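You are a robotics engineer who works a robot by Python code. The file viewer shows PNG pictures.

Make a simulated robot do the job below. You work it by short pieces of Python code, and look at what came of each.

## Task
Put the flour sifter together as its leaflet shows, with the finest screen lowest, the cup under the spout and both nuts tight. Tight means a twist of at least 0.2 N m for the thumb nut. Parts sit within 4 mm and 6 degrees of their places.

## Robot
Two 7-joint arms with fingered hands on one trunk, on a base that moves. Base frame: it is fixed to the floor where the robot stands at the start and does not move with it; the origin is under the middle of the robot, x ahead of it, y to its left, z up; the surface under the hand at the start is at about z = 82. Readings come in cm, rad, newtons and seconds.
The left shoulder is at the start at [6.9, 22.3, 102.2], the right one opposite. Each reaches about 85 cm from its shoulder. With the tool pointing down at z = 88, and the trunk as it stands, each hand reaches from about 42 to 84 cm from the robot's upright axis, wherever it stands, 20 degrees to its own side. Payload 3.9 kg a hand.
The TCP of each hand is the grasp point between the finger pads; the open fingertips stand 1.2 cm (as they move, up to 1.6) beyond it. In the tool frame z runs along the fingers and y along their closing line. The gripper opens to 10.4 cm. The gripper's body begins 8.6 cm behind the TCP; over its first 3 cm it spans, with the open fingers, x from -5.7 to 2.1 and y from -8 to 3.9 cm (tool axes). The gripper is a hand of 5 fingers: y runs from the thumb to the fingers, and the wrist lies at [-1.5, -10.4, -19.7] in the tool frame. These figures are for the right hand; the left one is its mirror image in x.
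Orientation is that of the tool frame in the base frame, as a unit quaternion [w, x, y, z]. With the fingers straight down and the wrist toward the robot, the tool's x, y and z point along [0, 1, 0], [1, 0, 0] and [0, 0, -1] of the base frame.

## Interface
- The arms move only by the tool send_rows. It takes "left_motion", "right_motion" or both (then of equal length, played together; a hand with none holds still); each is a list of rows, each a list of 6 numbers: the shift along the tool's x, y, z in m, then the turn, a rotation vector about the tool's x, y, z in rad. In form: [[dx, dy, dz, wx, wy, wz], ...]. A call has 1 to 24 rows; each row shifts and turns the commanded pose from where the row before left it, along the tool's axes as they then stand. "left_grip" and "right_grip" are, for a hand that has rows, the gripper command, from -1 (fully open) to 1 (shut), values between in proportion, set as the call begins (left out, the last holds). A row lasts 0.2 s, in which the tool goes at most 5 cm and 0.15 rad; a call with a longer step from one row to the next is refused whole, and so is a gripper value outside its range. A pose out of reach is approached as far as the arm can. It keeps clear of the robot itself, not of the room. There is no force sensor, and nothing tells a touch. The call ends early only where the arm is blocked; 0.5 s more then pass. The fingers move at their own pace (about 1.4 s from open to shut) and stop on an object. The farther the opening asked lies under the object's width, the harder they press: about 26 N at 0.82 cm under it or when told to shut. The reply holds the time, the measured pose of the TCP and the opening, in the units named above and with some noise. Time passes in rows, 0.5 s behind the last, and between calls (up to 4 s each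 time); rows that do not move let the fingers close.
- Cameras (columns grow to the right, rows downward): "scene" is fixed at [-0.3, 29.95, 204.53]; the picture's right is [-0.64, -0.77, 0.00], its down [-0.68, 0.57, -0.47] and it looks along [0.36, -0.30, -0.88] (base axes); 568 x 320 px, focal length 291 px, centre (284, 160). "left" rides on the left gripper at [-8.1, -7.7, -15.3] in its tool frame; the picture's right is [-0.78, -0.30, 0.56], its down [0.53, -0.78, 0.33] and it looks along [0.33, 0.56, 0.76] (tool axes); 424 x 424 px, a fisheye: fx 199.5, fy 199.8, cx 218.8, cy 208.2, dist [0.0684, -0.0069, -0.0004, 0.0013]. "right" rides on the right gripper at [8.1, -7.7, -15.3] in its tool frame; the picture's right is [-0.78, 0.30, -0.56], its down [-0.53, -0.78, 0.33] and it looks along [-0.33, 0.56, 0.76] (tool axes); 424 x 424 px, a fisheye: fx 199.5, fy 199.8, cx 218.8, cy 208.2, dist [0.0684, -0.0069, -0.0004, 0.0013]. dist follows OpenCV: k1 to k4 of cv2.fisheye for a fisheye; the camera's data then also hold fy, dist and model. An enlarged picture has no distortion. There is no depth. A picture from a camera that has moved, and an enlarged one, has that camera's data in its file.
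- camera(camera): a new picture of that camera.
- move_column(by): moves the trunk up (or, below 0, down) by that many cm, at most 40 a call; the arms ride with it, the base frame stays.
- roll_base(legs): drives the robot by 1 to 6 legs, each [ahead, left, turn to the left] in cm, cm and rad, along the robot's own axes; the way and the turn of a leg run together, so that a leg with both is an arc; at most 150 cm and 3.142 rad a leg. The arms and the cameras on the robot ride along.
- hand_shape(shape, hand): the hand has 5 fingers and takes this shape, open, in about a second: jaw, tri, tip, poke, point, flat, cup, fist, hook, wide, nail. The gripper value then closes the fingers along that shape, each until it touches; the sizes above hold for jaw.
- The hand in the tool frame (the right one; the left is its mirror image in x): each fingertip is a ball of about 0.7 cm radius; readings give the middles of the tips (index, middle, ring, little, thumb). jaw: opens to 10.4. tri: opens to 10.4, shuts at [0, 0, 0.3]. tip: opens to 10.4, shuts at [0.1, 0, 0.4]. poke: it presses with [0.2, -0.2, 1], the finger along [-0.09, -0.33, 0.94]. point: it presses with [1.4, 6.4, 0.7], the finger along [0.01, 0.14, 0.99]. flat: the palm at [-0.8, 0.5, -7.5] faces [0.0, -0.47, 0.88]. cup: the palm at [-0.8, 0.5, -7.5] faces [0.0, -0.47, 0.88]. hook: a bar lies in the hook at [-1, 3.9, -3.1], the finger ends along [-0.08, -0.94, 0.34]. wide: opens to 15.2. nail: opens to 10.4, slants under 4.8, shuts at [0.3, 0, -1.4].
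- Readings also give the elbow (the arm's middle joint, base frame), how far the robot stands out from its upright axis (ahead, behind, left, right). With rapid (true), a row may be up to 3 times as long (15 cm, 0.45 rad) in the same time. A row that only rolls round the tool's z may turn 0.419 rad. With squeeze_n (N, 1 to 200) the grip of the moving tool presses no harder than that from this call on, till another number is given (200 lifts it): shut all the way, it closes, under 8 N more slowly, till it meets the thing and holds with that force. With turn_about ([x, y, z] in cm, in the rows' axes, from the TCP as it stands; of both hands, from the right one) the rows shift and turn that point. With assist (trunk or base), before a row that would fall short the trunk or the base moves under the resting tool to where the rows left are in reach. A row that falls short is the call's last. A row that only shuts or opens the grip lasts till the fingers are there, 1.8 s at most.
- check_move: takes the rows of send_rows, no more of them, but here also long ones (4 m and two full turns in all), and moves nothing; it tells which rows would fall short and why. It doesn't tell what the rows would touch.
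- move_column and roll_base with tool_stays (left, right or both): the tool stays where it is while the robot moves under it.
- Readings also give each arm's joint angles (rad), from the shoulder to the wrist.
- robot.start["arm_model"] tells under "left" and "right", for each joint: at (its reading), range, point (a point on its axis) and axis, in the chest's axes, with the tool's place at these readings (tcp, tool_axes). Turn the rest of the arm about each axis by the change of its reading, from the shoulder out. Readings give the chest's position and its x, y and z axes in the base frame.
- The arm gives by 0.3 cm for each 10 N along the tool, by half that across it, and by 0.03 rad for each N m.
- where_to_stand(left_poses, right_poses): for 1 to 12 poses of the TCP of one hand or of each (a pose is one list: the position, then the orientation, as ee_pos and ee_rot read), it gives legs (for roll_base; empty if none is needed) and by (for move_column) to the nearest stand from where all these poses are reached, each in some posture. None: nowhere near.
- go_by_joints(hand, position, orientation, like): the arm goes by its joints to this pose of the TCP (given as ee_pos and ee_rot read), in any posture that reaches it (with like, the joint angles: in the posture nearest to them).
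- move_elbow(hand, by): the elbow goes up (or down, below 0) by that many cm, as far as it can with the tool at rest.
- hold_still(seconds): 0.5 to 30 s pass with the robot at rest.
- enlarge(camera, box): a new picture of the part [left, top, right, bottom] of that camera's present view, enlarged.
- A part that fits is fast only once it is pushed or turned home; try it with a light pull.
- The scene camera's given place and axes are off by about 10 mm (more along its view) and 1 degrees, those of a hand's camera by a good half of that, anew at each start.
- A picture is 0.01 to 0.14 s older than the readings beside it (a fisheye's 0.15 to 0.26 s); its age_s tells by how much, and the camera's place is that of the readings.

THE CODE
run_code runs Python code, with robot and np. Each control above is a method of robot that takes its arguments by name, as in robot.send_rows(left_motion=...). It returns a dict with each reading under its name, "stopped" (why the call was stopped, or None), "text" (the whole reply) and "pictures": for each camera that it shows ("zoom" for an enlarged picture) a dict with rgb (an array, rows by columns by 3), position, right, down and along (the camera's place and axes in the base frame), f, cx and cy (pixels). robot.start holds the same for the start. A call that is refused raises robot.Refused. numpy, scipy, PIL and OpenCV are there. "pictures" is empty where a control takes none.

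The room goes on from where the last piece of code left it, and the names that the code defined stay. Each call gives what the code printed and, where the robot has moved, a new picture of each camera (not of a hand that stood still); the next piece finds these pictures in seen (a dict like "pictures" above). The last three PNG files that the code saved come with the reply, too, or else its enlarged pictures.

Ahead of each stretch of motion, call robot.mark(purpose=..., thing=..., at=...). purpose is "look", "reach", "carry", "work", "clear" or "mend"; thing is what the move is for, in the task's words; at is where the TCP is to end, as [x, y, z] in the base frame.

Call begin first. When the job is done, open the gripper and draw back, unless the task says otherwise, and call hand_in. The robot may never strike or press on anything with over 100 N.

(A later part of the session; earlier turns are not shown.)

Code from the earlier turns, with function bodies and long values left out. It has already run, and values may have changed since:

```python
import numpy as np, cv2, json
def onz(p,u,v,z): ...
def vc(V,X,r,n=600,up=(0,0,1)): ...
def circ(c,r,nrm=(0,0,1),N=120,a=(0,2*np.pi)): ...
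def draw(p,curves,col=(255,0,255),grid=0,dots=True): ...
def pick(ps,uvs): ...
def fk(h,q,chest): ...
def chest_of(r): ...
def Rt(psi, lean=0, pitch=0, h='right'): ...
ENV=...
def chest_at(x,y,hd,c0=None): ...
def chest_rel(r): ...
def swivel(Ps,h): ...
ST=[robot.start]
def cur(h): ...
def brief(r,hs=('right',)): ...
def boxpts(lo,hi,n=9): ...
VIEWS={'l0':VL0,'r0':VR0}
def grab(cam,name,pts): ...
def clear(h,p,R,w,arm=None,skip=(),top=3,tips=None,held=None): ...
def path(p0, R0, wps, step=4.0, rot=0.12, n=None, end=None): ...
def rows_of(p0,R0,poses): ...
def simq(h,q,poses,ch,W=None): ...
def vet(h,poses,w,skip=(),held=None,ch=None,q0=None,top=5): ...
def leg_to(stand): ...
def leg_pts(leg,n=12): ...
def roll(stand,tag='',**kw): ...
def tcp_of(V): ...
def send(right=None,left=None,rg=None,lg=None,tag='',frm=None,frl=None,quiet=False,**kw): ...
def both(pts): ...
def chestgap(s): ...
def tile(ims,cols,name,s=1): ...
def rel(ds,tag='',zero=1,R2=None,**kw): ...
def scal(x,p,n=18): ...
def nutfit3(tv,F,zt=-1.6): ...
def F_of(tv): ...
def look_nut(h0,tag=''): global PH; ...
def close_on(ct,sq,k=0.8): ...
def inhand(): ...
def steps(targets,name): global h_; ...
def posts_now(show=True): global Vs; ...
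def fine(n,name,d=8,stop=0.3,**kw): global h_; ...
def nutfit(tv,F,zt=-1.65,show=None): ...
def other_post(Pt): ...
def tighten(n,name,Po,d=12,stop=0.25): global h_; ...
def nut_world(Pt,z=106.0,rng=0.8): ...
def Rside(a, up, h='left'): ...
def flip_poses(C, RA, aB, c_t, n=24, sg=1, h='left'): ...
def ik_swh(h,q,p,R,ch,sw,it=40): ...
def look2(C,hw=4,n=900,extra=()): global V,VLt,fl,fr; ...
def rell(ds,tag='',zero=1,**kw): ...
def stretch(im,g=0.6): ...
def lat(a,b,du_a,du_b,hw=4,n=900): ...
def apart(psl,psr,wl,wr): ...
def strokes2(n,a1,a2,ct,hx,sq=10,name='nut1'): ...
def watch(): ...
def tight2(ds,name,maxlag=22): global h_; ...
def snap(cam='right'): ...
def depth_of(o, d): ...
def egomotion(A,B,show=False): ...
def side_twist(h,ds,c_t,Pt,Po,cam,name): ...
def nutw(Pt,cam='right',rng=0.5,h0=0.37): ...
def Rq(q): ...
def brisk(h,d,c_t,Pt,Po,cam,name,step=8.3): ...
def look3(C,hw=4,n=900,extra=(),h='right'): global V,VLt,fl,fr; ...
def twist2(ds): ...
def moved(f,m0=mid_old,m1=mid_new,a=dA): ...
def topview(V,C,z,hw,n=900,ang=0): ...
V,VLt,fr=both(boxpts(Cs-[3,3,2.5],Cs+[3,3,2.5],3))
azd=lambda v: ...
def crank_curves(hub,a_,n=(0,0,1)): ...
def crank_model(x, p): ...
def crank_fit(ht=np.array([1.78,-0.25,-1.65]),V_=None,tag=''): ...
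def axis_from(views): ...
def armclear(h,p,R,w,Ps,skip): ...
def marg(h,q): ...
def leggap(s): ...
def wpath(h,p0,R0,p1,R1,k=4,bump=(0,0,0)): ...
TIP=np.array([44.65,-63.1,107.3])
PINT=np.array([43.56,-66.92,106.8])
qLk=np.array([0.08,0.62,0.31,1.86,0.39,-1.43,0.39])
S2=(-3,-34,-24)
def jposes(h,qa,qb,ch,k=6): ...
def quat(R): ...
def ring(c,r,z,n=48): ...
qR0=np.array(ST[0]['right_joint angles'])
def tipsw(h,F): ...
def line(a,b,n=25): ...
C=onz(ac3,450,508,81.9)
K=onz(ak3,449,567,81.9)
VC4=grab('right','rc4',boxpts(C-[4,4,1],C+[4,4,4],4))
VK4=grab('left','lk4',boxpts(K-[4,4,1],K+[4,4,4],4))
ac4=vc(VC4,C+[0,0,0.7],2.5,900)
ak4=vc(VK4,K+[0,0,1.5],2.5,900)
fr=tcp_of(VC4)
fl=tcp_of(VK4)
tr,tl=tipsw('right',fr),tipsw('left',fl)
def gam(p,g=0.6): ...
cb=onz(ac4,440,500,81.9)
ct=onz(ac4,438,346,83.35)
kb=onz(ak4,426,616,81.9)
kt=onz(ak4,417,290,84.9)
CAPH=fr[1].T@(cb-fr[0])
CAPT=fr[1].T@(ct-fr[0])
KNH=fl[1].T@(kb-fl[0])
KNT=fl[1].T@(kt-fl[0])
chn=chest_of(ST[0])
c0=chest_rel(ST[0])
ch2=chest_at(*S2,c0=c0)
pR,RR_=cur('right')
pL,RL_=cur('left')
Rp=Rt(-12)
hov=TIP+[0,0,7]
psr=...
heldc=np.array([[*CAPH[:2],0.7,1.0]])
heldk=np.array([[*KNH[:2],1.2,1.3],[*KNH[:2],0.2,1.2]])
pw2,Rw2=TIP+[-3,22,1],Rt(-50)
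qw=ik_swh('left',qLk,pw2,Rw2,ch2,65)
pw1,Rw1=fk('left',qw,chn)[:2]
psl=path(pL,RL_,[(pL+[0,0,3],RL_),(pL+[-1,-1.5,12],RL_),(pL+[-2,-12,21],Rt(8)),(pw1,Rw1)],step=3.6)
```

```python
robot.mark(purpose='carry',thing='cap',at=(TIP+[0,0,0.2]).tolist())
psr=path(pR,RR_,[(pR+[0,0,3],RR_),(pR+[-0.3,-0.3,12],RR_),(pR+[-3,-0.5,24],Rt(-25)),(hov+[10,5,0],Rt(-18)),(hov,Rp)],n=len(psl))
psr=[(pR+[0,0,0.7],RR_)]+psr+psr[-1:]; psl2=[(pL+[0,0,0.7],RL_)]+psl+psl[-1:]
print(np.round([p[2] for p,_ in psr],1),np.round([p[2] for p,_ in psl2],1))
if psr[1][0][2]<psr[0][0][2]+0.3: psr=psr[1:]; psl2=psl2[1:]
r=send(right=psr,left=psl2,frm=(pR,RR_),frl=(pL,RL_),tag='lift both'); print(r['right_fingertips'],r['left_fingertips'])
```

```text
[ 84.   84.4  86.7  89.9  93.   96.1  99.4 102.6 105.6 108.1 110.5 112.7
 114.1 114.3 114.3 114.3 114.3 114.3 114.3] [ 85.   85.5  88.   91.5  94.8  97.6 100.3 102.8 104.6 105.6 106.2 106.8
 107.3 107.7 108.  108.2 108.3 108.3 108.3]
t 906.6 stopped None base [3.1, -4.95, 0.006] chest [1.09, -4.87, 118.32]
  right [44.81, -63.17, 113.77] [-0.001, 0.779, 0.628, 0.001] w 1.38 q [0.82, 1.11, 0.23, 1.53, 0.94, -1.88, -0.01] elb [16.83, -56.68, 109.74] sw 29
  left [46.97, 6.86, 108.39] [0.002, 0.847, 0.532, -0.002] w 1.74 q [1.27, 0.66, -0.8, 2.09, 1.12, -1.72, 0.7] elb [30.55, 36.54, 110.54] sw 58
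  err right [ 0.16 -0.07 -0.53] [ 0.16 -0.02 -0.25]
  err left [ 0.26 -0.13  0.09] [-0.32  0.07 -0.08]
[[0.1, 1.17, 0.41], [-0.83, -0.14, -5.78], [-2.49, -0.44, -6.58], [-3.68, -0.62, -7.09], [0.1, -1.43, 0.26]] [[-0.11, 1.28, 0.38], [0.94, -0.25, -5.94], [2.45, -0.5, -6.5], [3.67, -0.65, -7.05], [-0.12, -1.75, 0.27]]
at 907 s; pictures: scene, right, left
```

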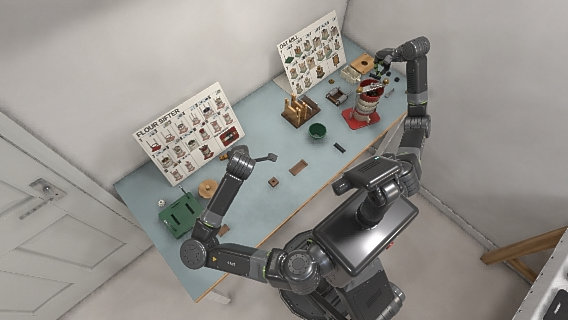

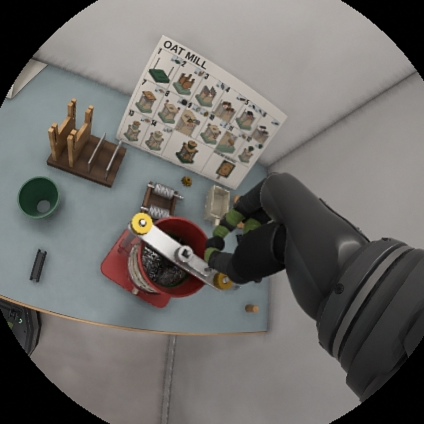

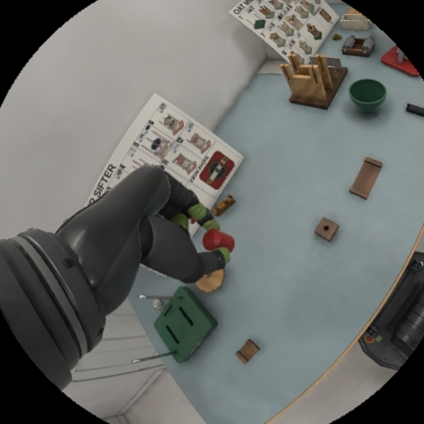

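```python
def inhand(h,c,t,rr,hw=2.5):
    p,R=cur(h); X=p+R@c; Vv=grab(h,'tmp' if h=='right' else 'tmpl',boxpts(X-3.5,X+3.5,4)); F=tcp_of(Vv)
    B=F[0]+F[1]@c; T=F[0]+F[1]@t; a=vc(Vv,(B+T)/2,hw,900)
    return Vv,draw(gam(a),[circ(B,rr[0],N=30),circ(T,rr[1],N=30)],col=(0,255,0),grid=50)
_,i1=inhand('right',CAPH,CAPT,(0.78,0.6)); _,i2=inhand('left',KNH,KNT,(1.08,0.7)); tile([i1,i2],2,'a.png')
leg=leg_to(S2); c0=chest_rel(ST[0]); q=np.array(ST[0]['right_joint angles']); qL=np.array(ST[0]['left_joint angles']); pR,RR_=cur('right')
for i,s in enumerate(leg_pts(leg,8)):
    ch=chest_at(*s,c0=c0); q=simq('right',q,[(pR,RR_)],ch)[-1]; Ps=fk('right',q,ch)[2]; pl,Rl,Pl,_=fk('left',qL,ch)
    print(np.round(s,1),'m %.2f'%marg('right',q),np.round(q,2),'sw %.0f'%swivel(Ps,'right'),np.round(Ps[3]),clear('right',pR,RR_,1.4,Ps,top=1),'L',np.round(pl,1),clear('left',pl,Rl,1.7,Pl,top=1,held=heldk),'apart %.1f'%apart([(pl,Rl)],[(pR,RR_)],1.7,1.4),round(chestgap(s),1))
```

```text
[ 3.1 -5.   0.3] m 0.13 [ 0.82  1.11  0.22  1.52  0.93 -1.87 -0.02] sw 29 [ 17. -56. 110.] [(5.5, 'shaft', 'index')] L [ 46.9   7.2 108.5] [(18.7, 'oatp2', 'elbow')] apart 51.8 9.9
[ 3.  -9.2 -3.1] m 0.10 [ 0.93  1.01  0.07  1.62  0.91 -1.91  0.1 ] sw 30 [ 17. -60. 109.] [(5.5, 'shaft', 'index')] L [ 47.4   0.2 108.5] [(18.6, 'oatp2', 'elbow')] apart 45.6 9.2
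[  2.6 -13.5  -6.6] m 0.06 [ 1.02  0.89 -0.06  1.69  0.88 -1.95  0.2 ] sw 31 [ 17. -63. 109.] [(5.5, 'shaft', 'index')] L [ 47.5  -6.8 108.5] [(20.5, 'oatp2', 'elbow')] apart 39.4 8.8
[  2.  -17.7 -10.1] m 0.03 [ 1.1   0.76 -0.18  1.73  0.83 -1.97  0.28] sw 31 [ 18. -65. 108.] [(5.5, 'shaft', 'index')] L [ 47.2 -13.7 108.5] [(21.6, 'table', 'elbow')] apart 33.2 8.8
[  1.1 -21.9 -13.6] m 0.02 [ 1.17  0.62 -0.3   1.73  0.78 -1.99  0.36] sw 32 [ 18. -68. 109.] [(5.5, 'shaft', 'index')] L [ 46.5 -20.7 108.5] [(20.7, 'gfun', 'held')] apart 27.2 9.1
[ -0. -26. -17.] m 0.02 [ 1.22  0.47 -0.4   1.71  0.72 -1.98  0.42] sw 34 [ 18. -69. 109.] [(5.5, 'shaft', 'index')] L [ 45.4 -27.5 108.5] [(18.3, 'gfun', 'held')] apart 21.4 9.7
[ -1.4 -30.  -20.5] m 0.04 [ 1.27  0.33 -0.5   1.65  0.67 -1.96  0.47] sw 35 [ 17. -71. 110.] [(5.5, 'shaft', 'index')] L [ 43.8 -34.3 108.5] [(17.7, 'gfun', 'held')] apart 16.0 10.6
[ -3. -34. -24.] m 0.08 [ 1.32  0.18 -0.58  1.55  0.63 -1.92  0.51] sw 37 [ 17. -72. 111.] [(5.5, 'shaft', 'index')] L [ 41.9 -41.  108.5] [(11.9, 'nutL', 'index')] apart 11.6 11.8
at 907 s; pictures: a.png
```

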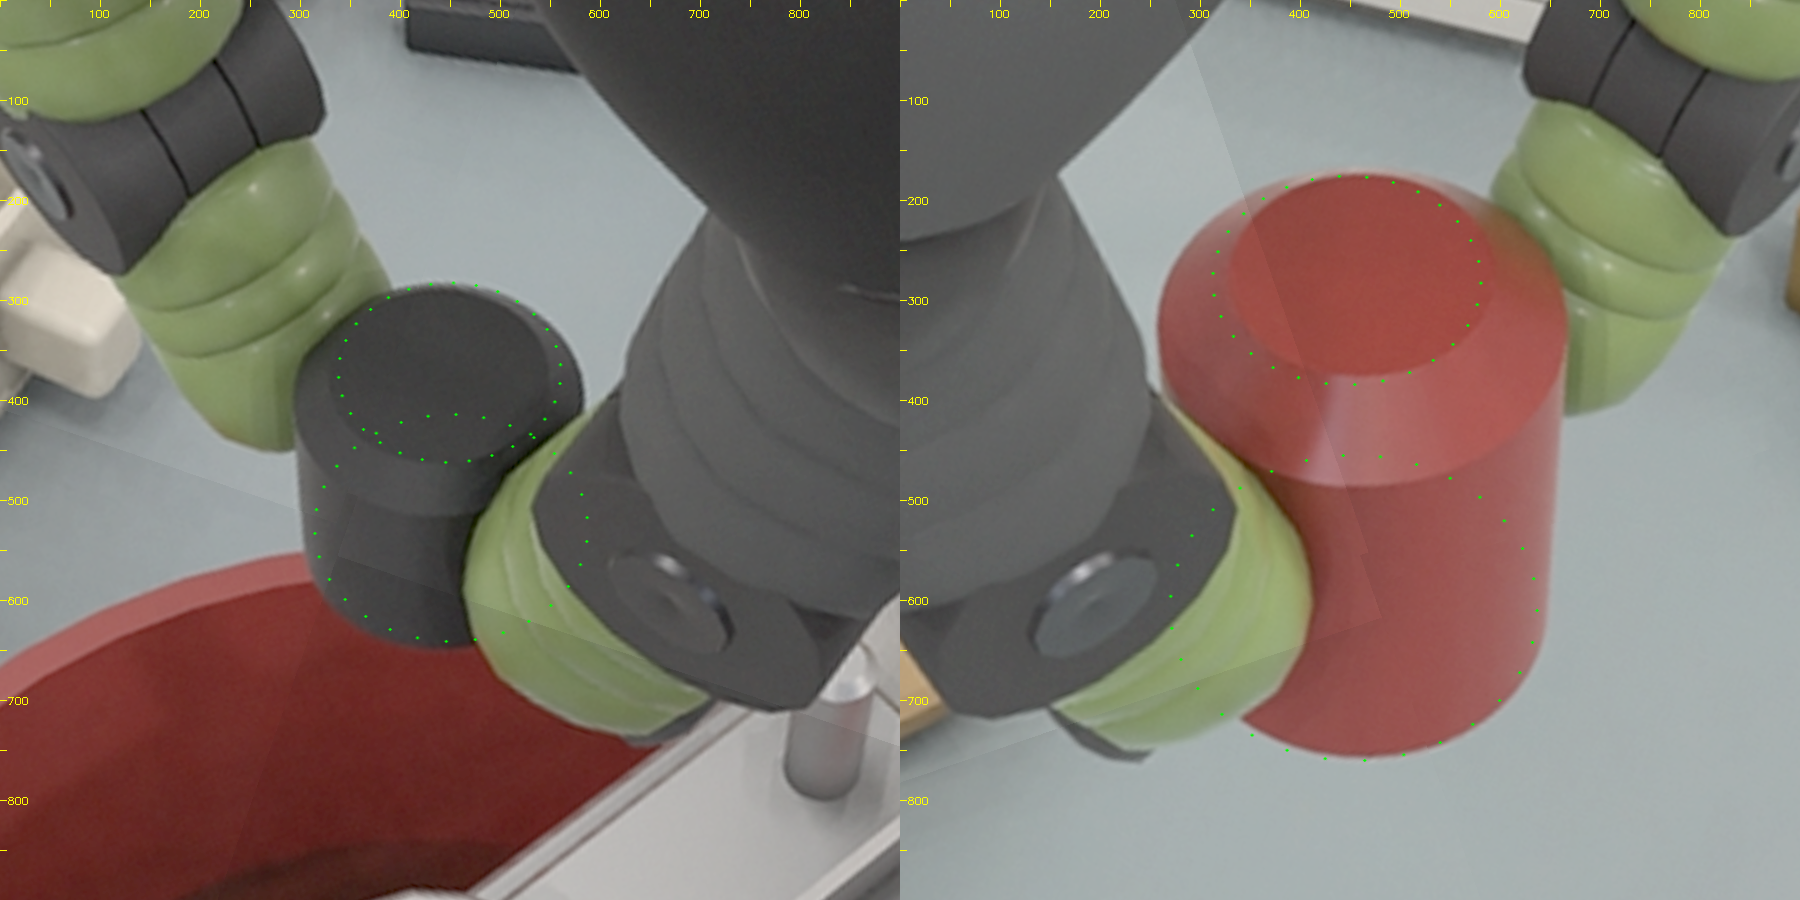

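```python
r=roll(S2,'roll to place',tool_stays='right'); brief(r,['right','left']); print(r['stopped'])
```

```text
t 913.5 stopped None base [-3.22, -34.54, -0.411] chest [-4.72, -33.87, 118.24]
  stand [ -3.22 -34.54 -23.55] right [45.23, -63.39, 113.82] w 1.37
t 913.5 stopped None base [-3.22, -34.54, -0.411] chest [-4.72, -33.87, 118.24]
  right [45.23, -63.39, 113.82] [0.0, 0.775, 0.632, 0.003] w 1.37 q [1.32, 0.18, -0.58, 1.56, 0.63, -1.93, 0.52] elb [17.25, -72.99, 110.75] sw 37
  left [41.84, -41.56, 108.35] [0.001, 0.937, 0.348, -0.003] w 1.75 q [1.27, 0.66, -0.8, 2.1, 1.12, -1.72, 0.71] elb [38.76, -7.66, 110.85] sw 58
None
at 914 s; pictures: scene, right, left
```

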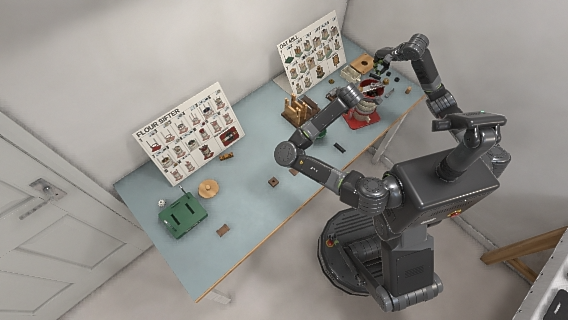

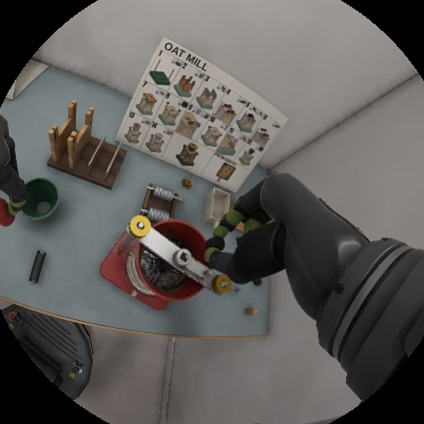

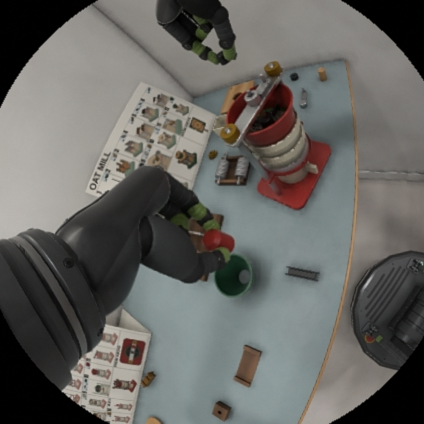

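```python
M=(TIP+PINT)/2+[0,0,-0.5]
a,b=look3(M,4,extra=[circ(TIP,0.3,N=16),circ(PINT,0.3,N=16),circ(TIP+[0,0,-1.2],1.1,N=30)]); VIEWS['r70']=V; VIEWS['l70']=VLt; a70,b70=a,b
```

```text
tips [[46.43, -63.49, 113.61], [43.92, -62.92, 113.85]]
at 914 s; pictures: a.png
```

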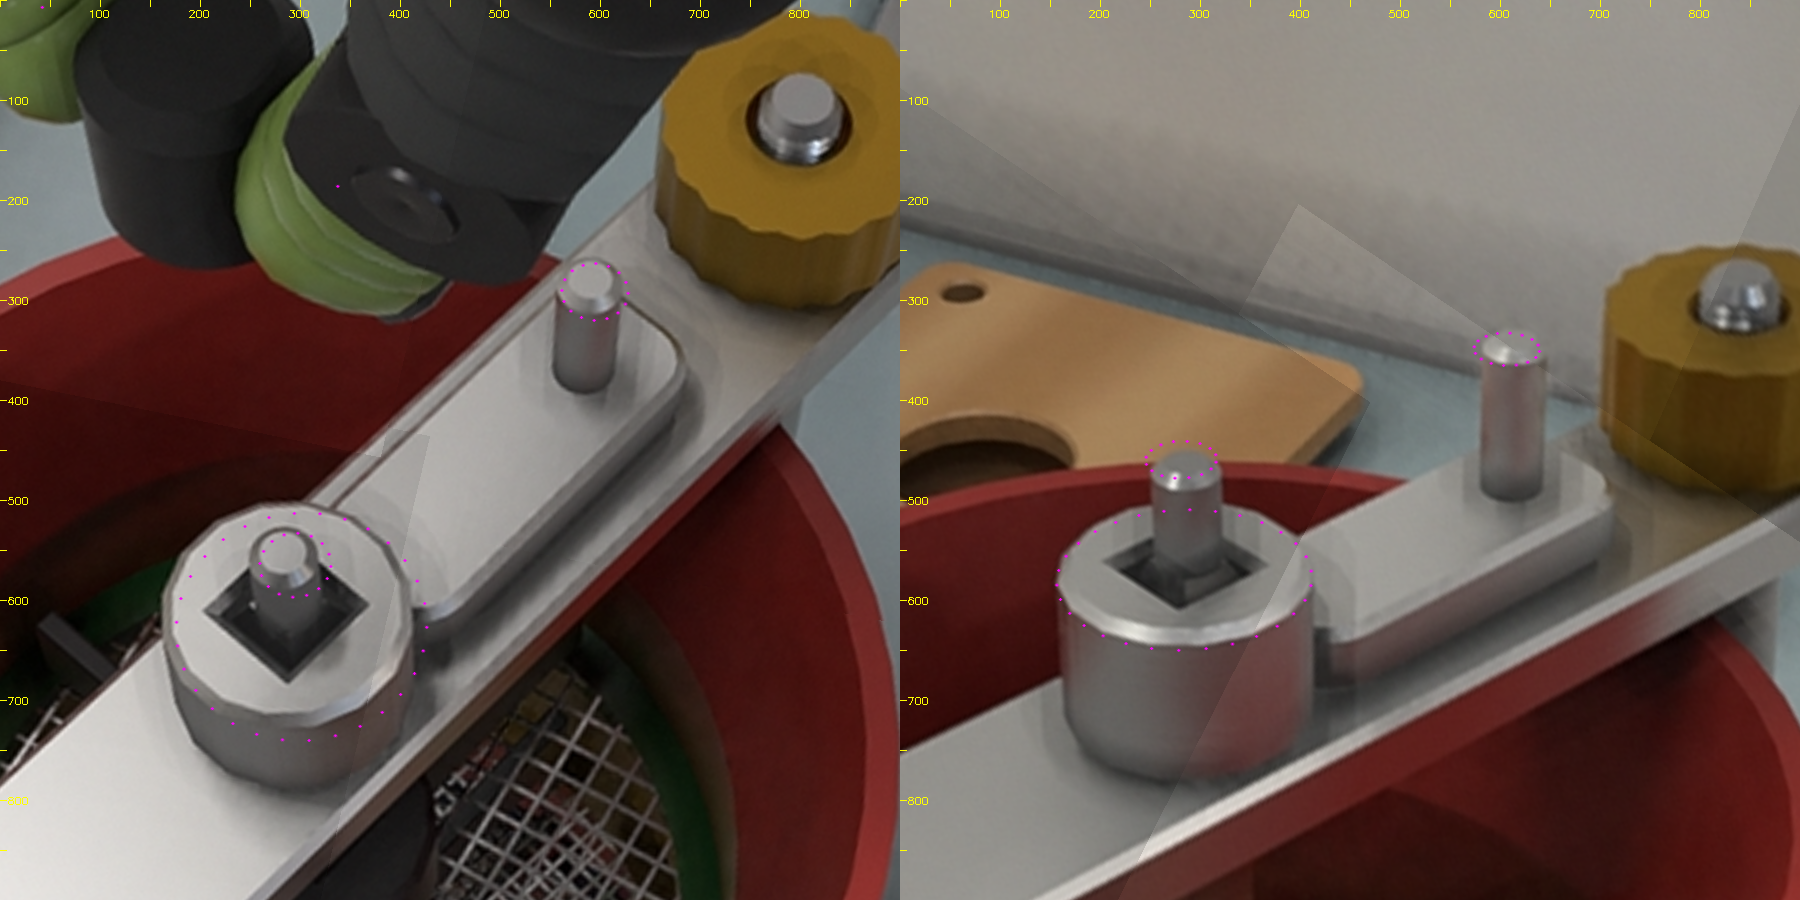

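```python
Tt=pick([a,b],[(283,553),(286,463)]); Pt=pick([a,b],[(590,281),(613,342)]); Ht=pick([a,b],[(286,607),(286,570)])
Tr=onz(a,283,553,107.25); print(Tr,onz(b,286,463,107.25))
Rp=Rt(22); pR,RR_=cur('right'); tg=Tr+[0,0,0.6]-Rp@CAPH
psr=path(pR,RR_,[(tg+[0,0,1.0],Rt(18)),(tg,Rp)],step=1.5,rot=0.11); psr+=psr[-1:]*2
vet('right',psr,1.4,skip=('shaft','crank'),held=heldc,top=6)
print(apart([cur('left')]*len(psr),psr,1.7,1.4))
r=send(right=psr,frm=(pR,RR_),tag='cap hover')
```

```text
[ 44.78 -63.26 107.13] [0.07 0.07]
[ 43.6  -67.03 106.8 ] [0.05 0.05]
[ 44.81 -63.25 106.03] [0.07 0.07]
[ 44.80190323 -63.17388989 107.25      ] [ 44.62104834 -63.13696061 107.25      ]
  rows 10 margin 0.09 (row 0 j6) dq 0.09 q [1.21, 0.24, -0.51, 1.51, 0.94, -1.75, -0.03] sw 33 elb [15.0, -74.0, 108.0] [(3.0, 'bar', 'held', 7), (4.0, 'hopper', 'held', 7), (4.6, 'postL', 'index', 7), (4.7, 'nutL', 'index', 7), (5.0, 'nutR', 'thumb', 7), (5.9, 'postR', 'thumb', 7)]
11.329967395110284
t 916.5 stopped None base [-3.22, -34.54, -0.411] chest [-4.73, -33.9, 118.23]
  right [44.73, -63.24, 109.25] [-0.002, 0.562, 0.827, -0.002] w 1.37 q [1.26, 0.31, -0.61, 1.52, 1.02, -1.69, 0.03] elb [13.99, -76.08, 109.03] sw 40
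  err right [-0.18 -0.19  0.01] [-0.06  0.32 -0.4 ]
at 917 s; pictures: scene, right
```

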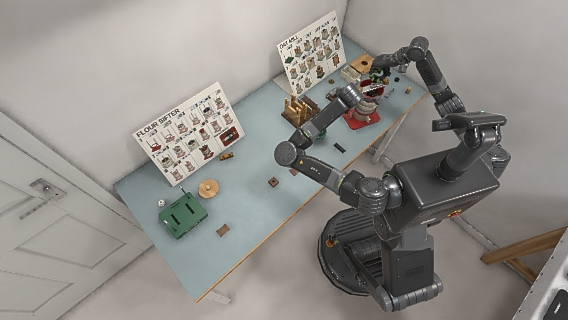

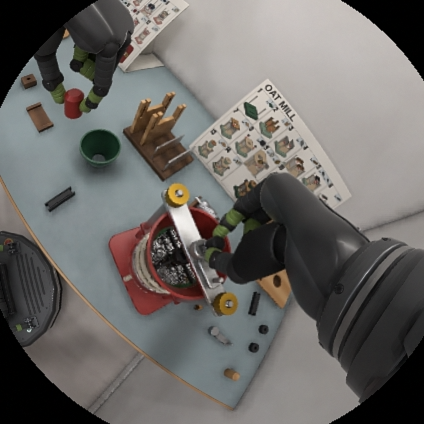

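```python
def looks(Cc,hw=2.2,g=0.65,ex=lambda:[]):
    global V,VLt,fr,fl
    V,VLt,fr=both(boxpts(Cc-hw-1,Cc+hw+1,4)); fl=tcp_of(VLt)
    a=vc(V,Cc,hw,900); b=vc(VLt,Cc,hw,900); e=ex()
    tile([draw(gam(a,g),e,col=(0,255,0),grid=50),draw(gam(b,g),e,col=(0,255,0),grid=50)],2,'a.png'); return a,b
a,b=looks(Tt+[0,0,0.3]); print(fr[0]+fr[1]@CAPH, a['right'],b['right'])
```

```text
[ 44.77192925 -63.29126067 107.93191362] [-0.40439826 -0.91458299  0.        ] [-0.83427453 -0.55134926  0.        ]
at 917 s; pictures: a.png
```

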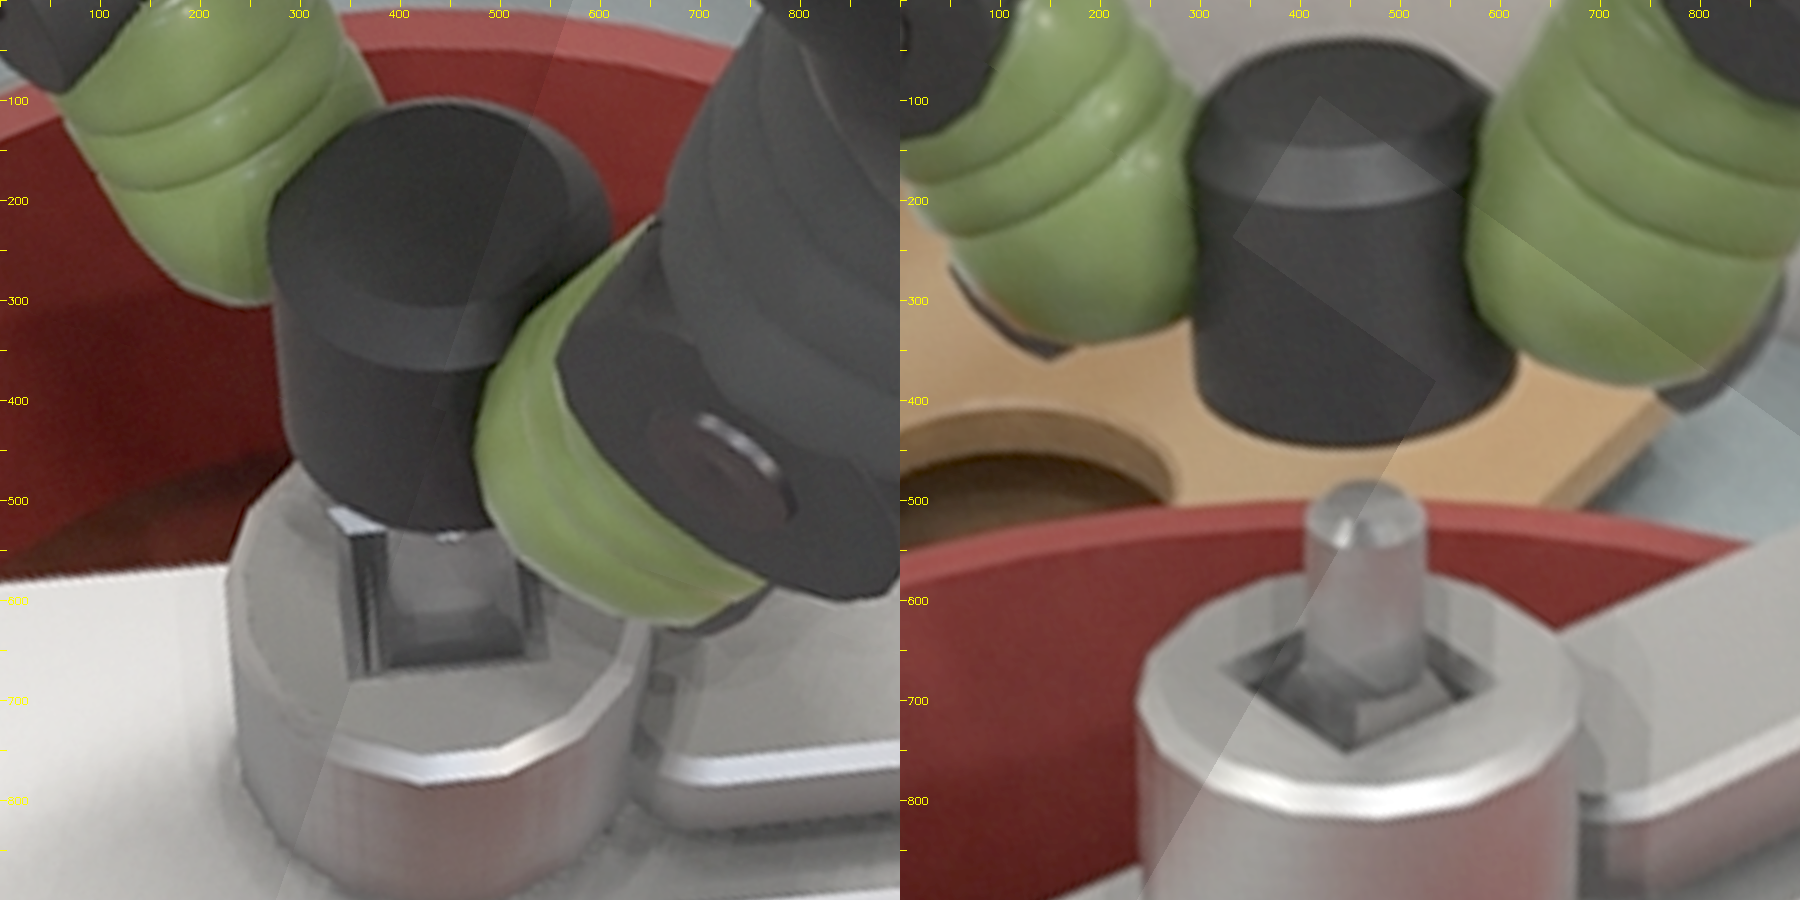

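```python
cbw=pick([a,b],[(443,405),(457,369)]); ctw=pick([a,b],[(442,205),(443,92)]); ttw=pick([a,b],[(453,482),(466,505)]); htw=pick([a,b],[(442,588),(458,678)])
tile([draw(gam(p_,0.65),[circ(cbw,0.78,N=60),circ(ctw,0.58,N=40),circ(ttw+[0,0,-0.08],0.3,N=24),circ(htw,1.0,N=60)],col=(0,255,0),grid=50) for p_ in (a,b)],2,'a.png')
print(ttw-cbw)
```

```text
[ 44.71 -63.2  107.95] [0.01 0.01]
[ 44.81 -63.24 109.41] [0.01 0.01]
[ 44.73 -63.28 107.15] [0.03 0.03]
[ 44.74 -63.22 106.16] [0.03 0.03]
[ 0.02406653 -0.0789312  -0.80592877]
at 917 s; pictures: a.png
```

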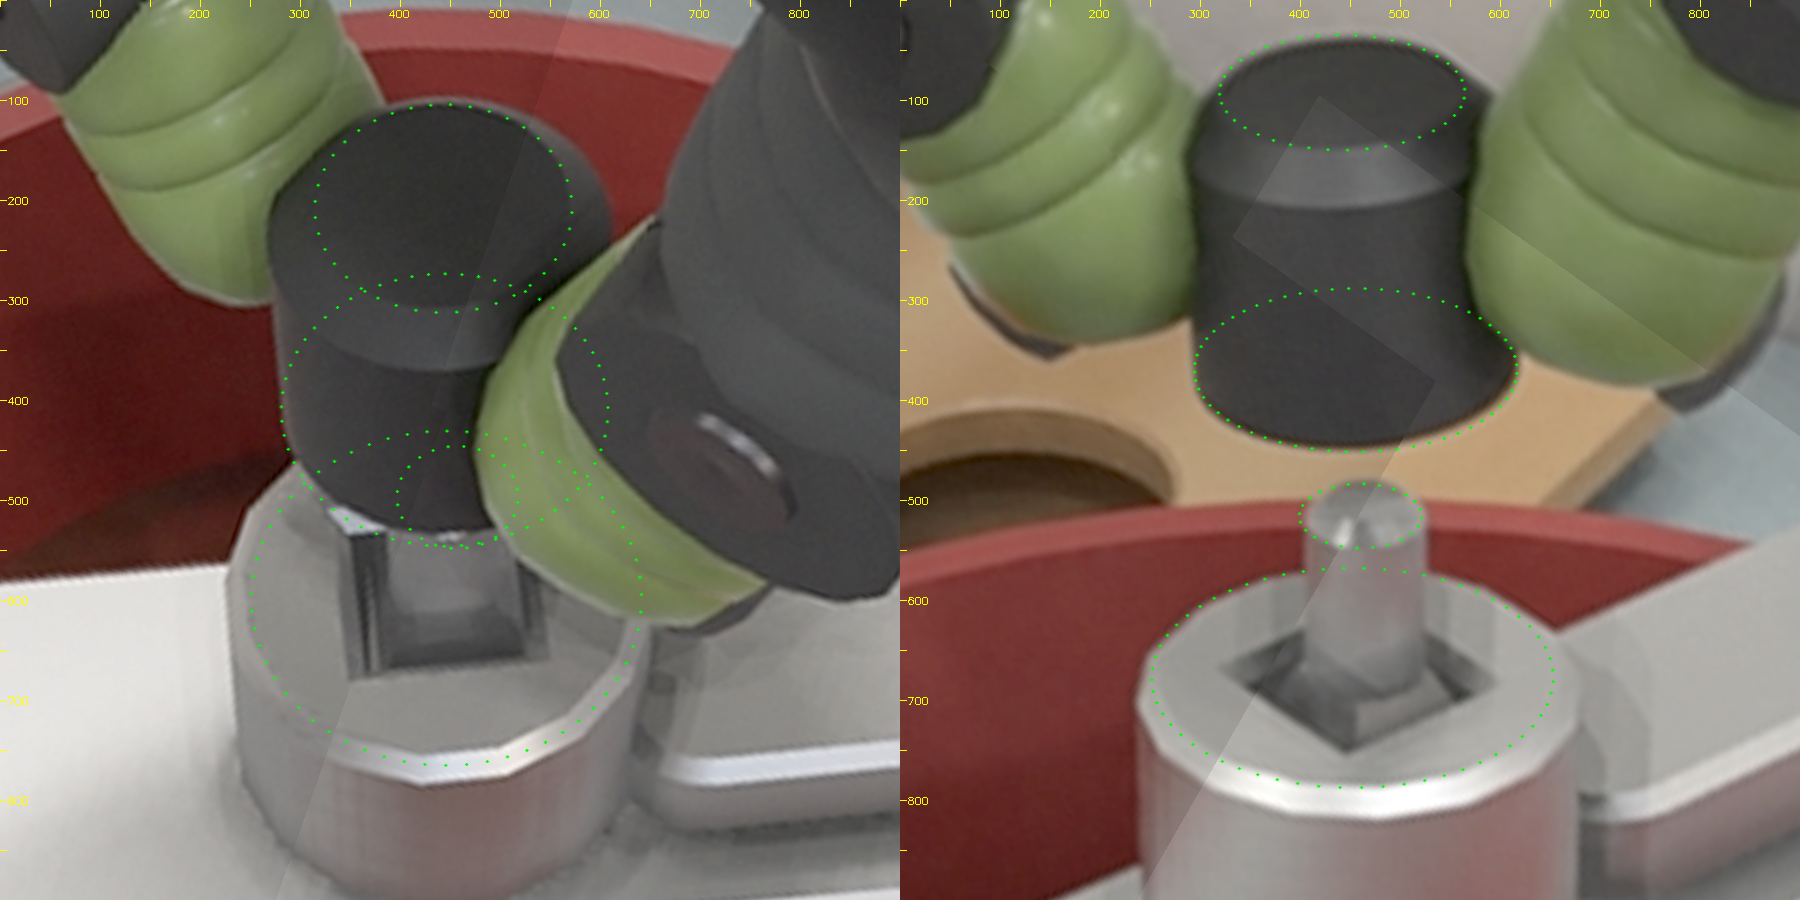

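```python
r=rel([[0.02,-0.07,-0.4],[0.02,-0.07,-0.8],[0.02,-0.07,-1.15]],'cap enter',zero=2)
a,b=looks(Tt+[0,0,0.1]); print(fr[0]+fr[1]@CAPH)
```

```text
t 917.8 stopped None base [-3.22, -34.54, -0.411] chest [-4.72, -33.89, 118.23]
  right [44.74, -63.31, 108.0] [-0.002, 0.562, 0.827, -0.002] w 1.37 q [1.23, 0.31, -0.62, 1.53, 1.01, -1.67, 0.02] elb [13.61, -75.99, 108.12] sw 40
  err right [-0.01  0.   -0.1 ] [0. 0. 0.]
[[0.1, 1.17, 0.41], [-0.83, -0.14, -5.78], [-2.49, -0.44, -6.58], [-3.68, -0.62, -7.09], [0.16, -1.41, 0.16]]
[ 44.88382649 -63.3161029  106.79467247]
at 918 s; pictures: scene, right, a.png
```

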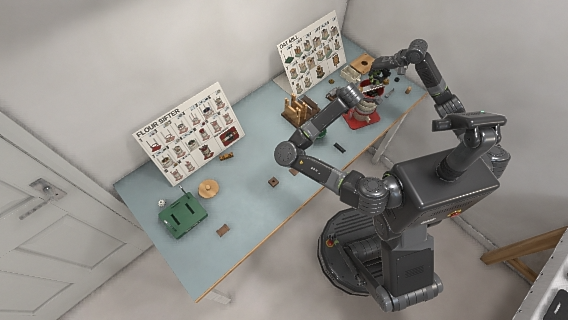

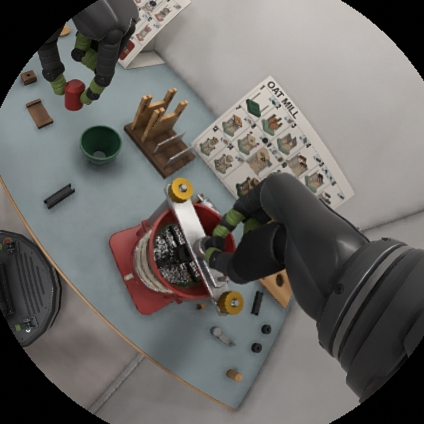

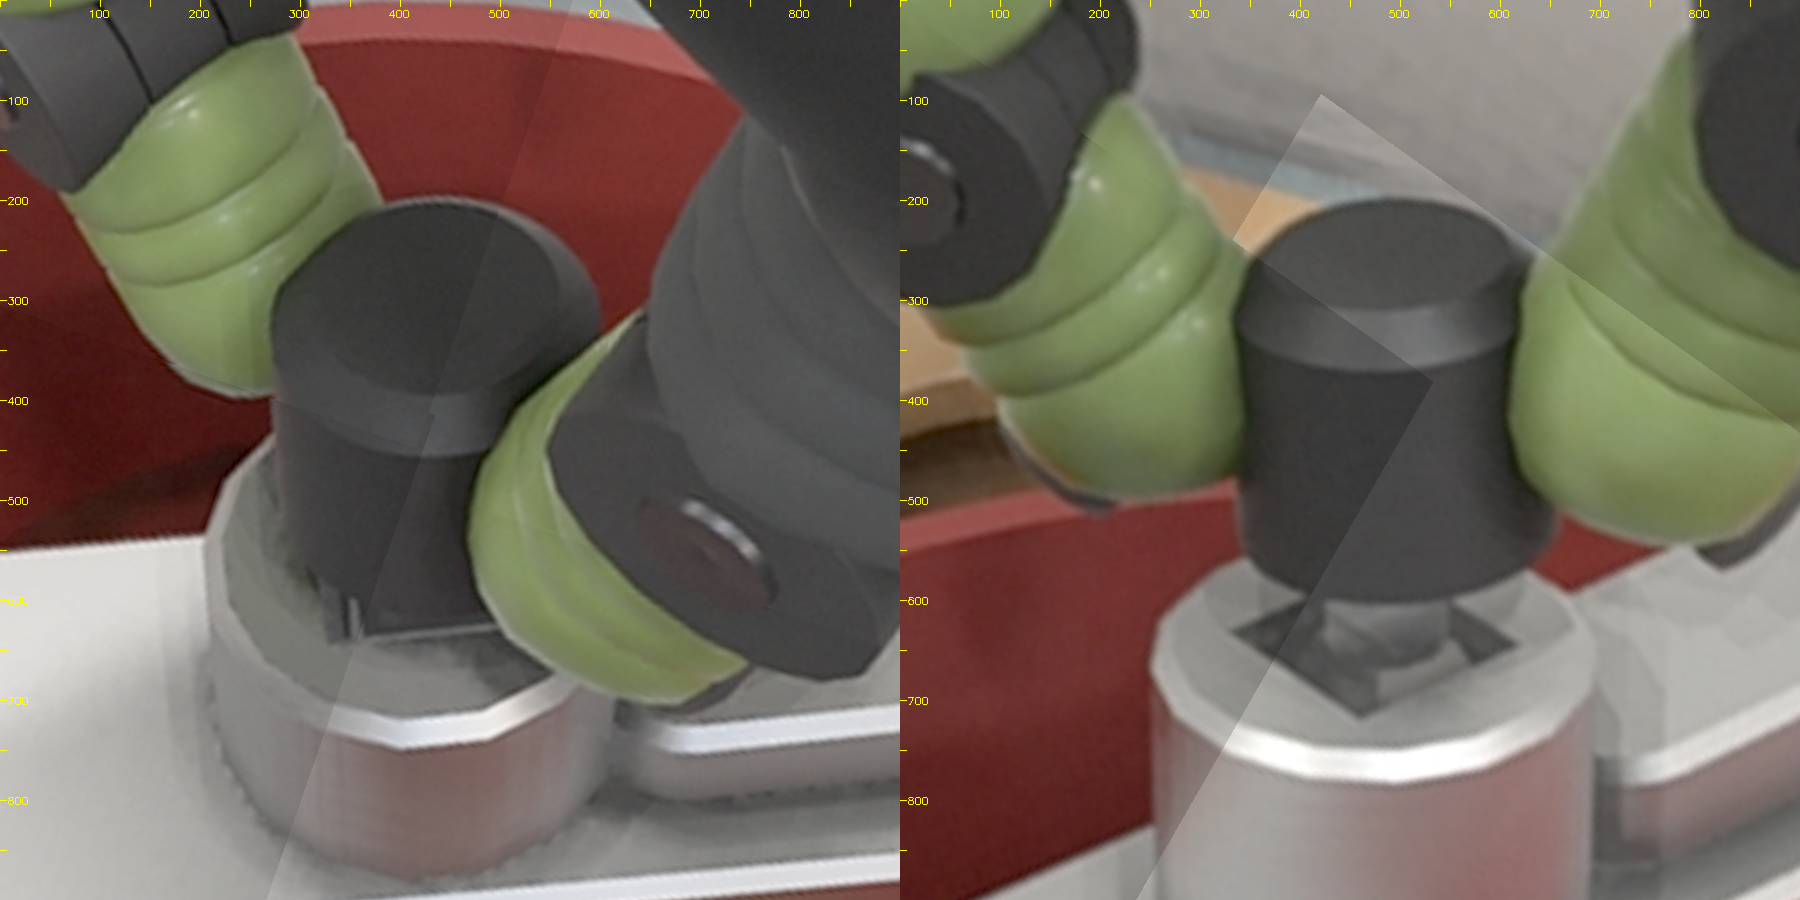

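```python
robot.mark(purpose='work',thing='cap',at=(cur('right')[0]+[0,0,-0.8]).tolist())
r=rel([[0.02,0.02,-0.25],[0.03,0.03,-0.5],[0.03,0.03,-0.75],[0.03,0.03,-1.0]],'cap push',zero=2,rg=1.0,squeeze_n=18)
a,b=looks(Tt+[0,0,-0.3]); print(fr[0]+fr[1]@CAPH)
```

```text
t 919.1 stopped None base [-3.22, -34.53, -0.411] chest [-4.76, -33.85, 118.24]
  right [45.0, -63.25, 107.35] [0.001, 0.561, 0.828, 0.001] w 0.95 q [1.21, 0.32, -0.62, 1.53, 1.01, -1.66, 0.02] elb [13.33, -76.19, 107.55] sw 40
  err right [0.23 0.03 0.35] [ 0.09 -0.48  0.16]
[[0.09, 0.77, 0.33], [-0.83, -0.14, -5.78], [-2.49, -0.44, -6.58], [-3.57, -0.55, -7.09], [0.11, -0.99, 0.11]]
[ 44.83678292 -63.34732055 105.92544269]
at 919 s; pictures: scene, right, a.png
```

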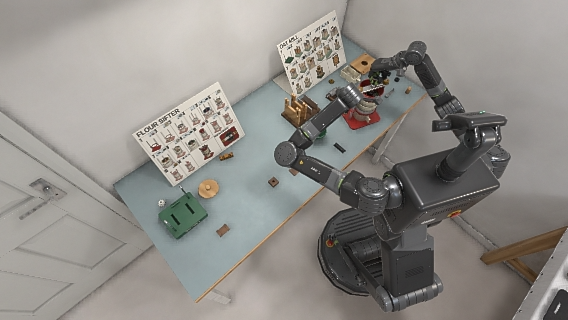

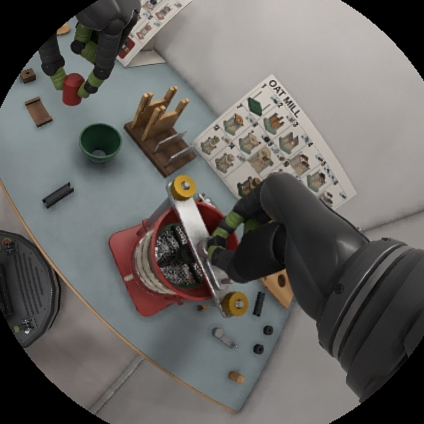

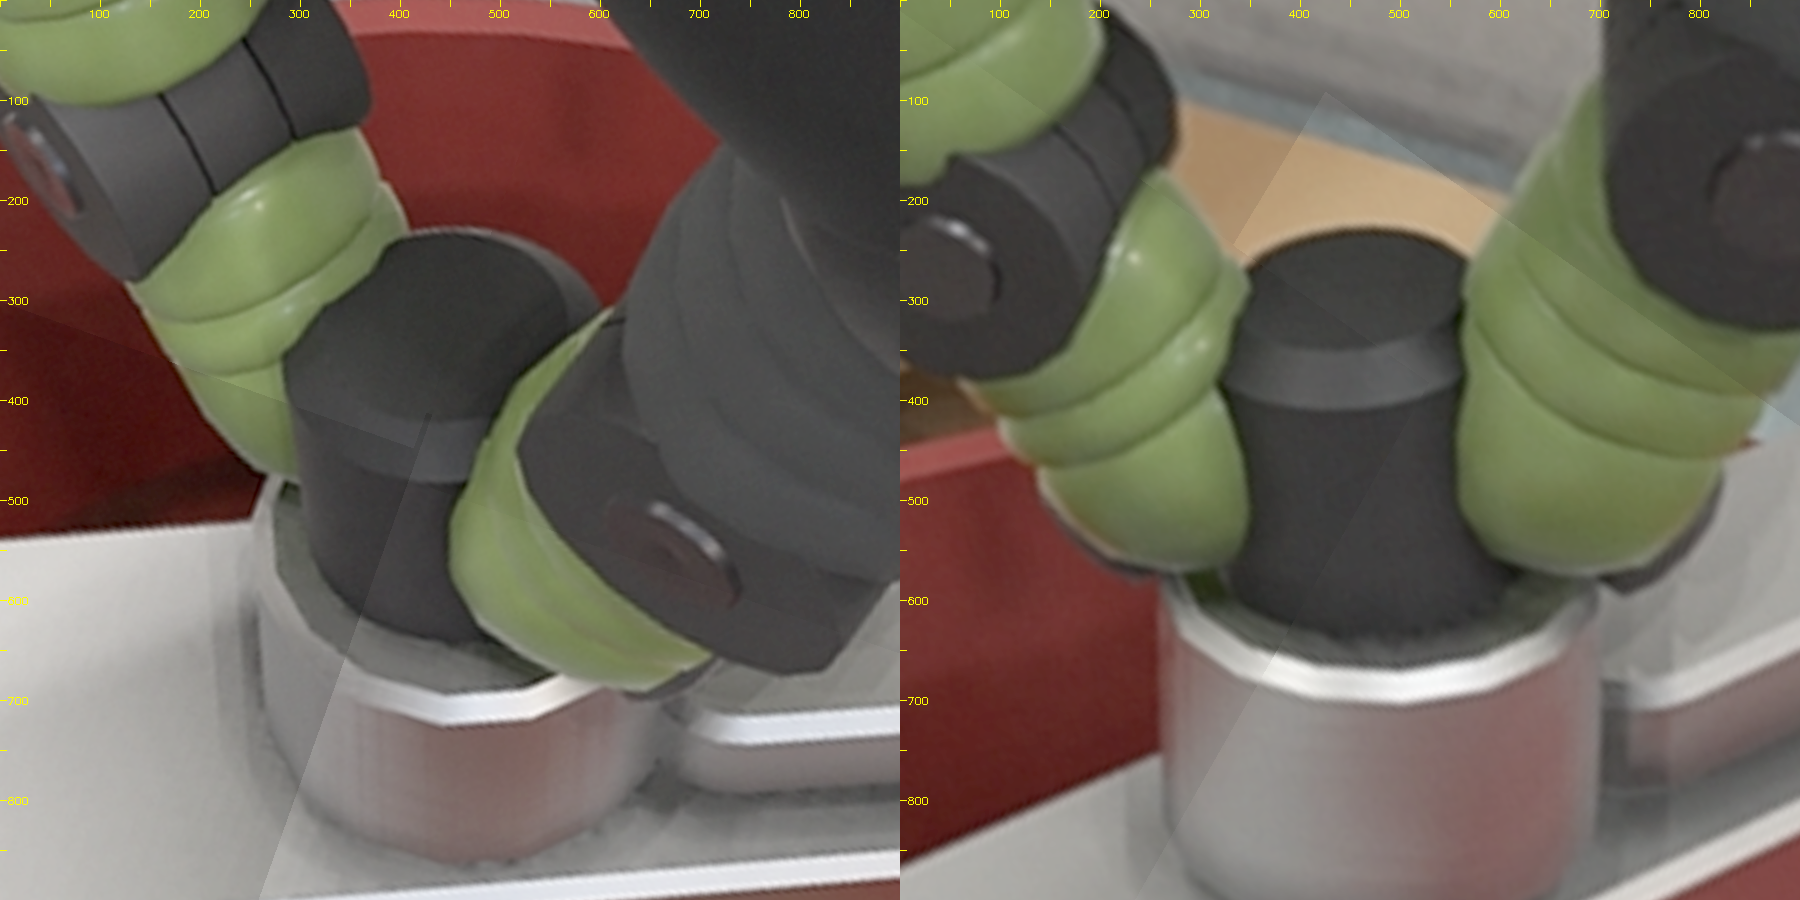

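```python
r=rel([[0,0,-0.2],[0,0,-0.4]],'cap push 2',zero=2)
a,b=looks(Tt+[0,0,-0.3]); print(fr[0]+fr[1]@CAPH)
```

```text
t 920.0 stopped None base [-3.22, -34.54, -0.411] chest [-4.79, -33.68, 118.38]
  right [44.98, -63.23, 107.34] [0.001, 0.561, 0.828, 0.003] w 0.91 q [1.21, 0.32, -0.62, 1.53, 1.0, -1.65, 0.02] elb [13.59, -75.97, 107.62] sw 40
  err right [-0.02  0.02  0.39] [ 0.19 -0.13  0.  ]
[[0.09, 0.77, 0.33], [-0.83, -0.14, -5.78], [-2.49, -0.44, -6.58], [-3.57, -0.55, -7.09], [0.16, -0.94, 0.19]]
[ 44.78730435 -63.46442206 105.89785808]
at 920 s; pictures: scene, a.png
```

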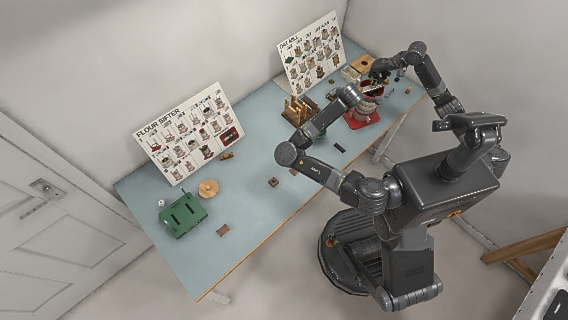

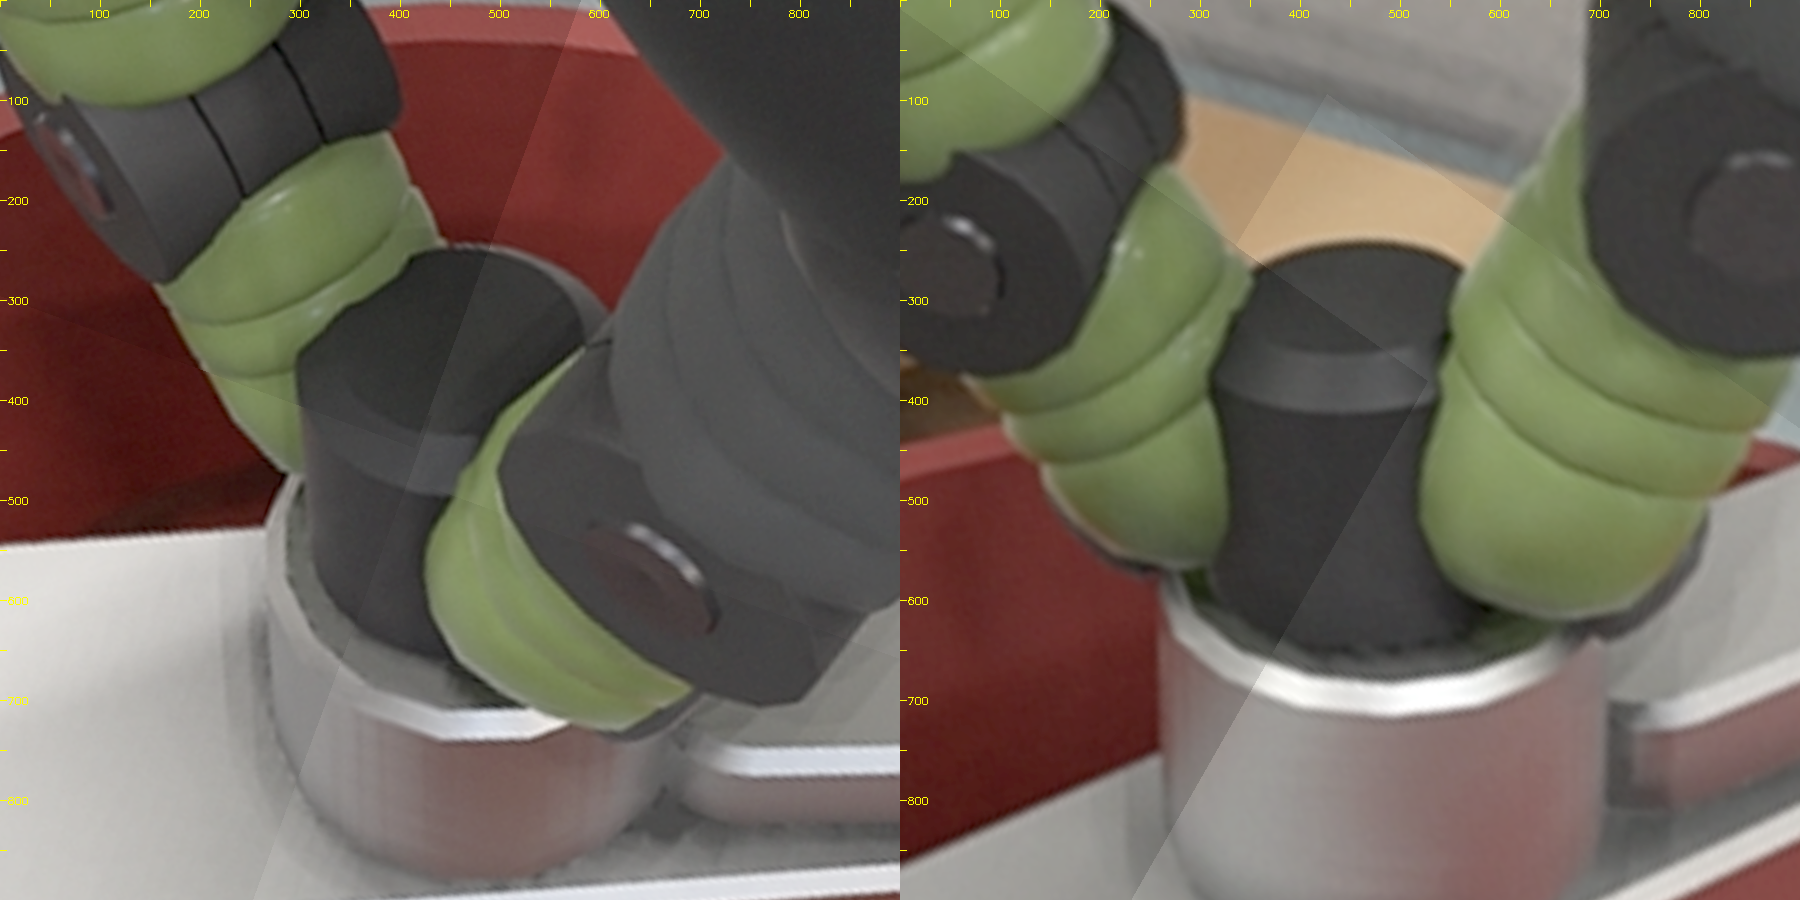

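```python
r=rel([[0,0,0.4],[0,0,0.75],[0,0,1.0],[0,0,1.25]],'cap pull test',zero=2,rg=1.0,squeeze_n=6)
a,b=looks(Tt+[0,0,-0.3]); print(fr[0]+fr[1]@CAPH)
```

```text
t 921.3 stopped None base [-3.22, -34.54, -0.411] chest [-4.81, -33.76, 118.29]
  right [44.8, -63.42, 107.95] [-0.002, 0.561, 0.828, 0.0] w 1.12 q [1.23, 0.31, -0.62, 1.52, 1.01, -1.67, 0.02] elb [13.71, -76.05, 107.66] sw 40
  err right [-0.18 -0.19 -0.64] [-0.09  0.48  0.  ]
[[0.08, 0.89, 0.44], [-0.81, -0.2, -5.84], [-2.49, -0.44, -6.58], [-3.57, -0.55, -7.09], [0.19, -1.11, 0.22]]
[ 44.69973289 -63.27022463 106.58540871]
at 921 s; pictures: scene, right, a.png
```

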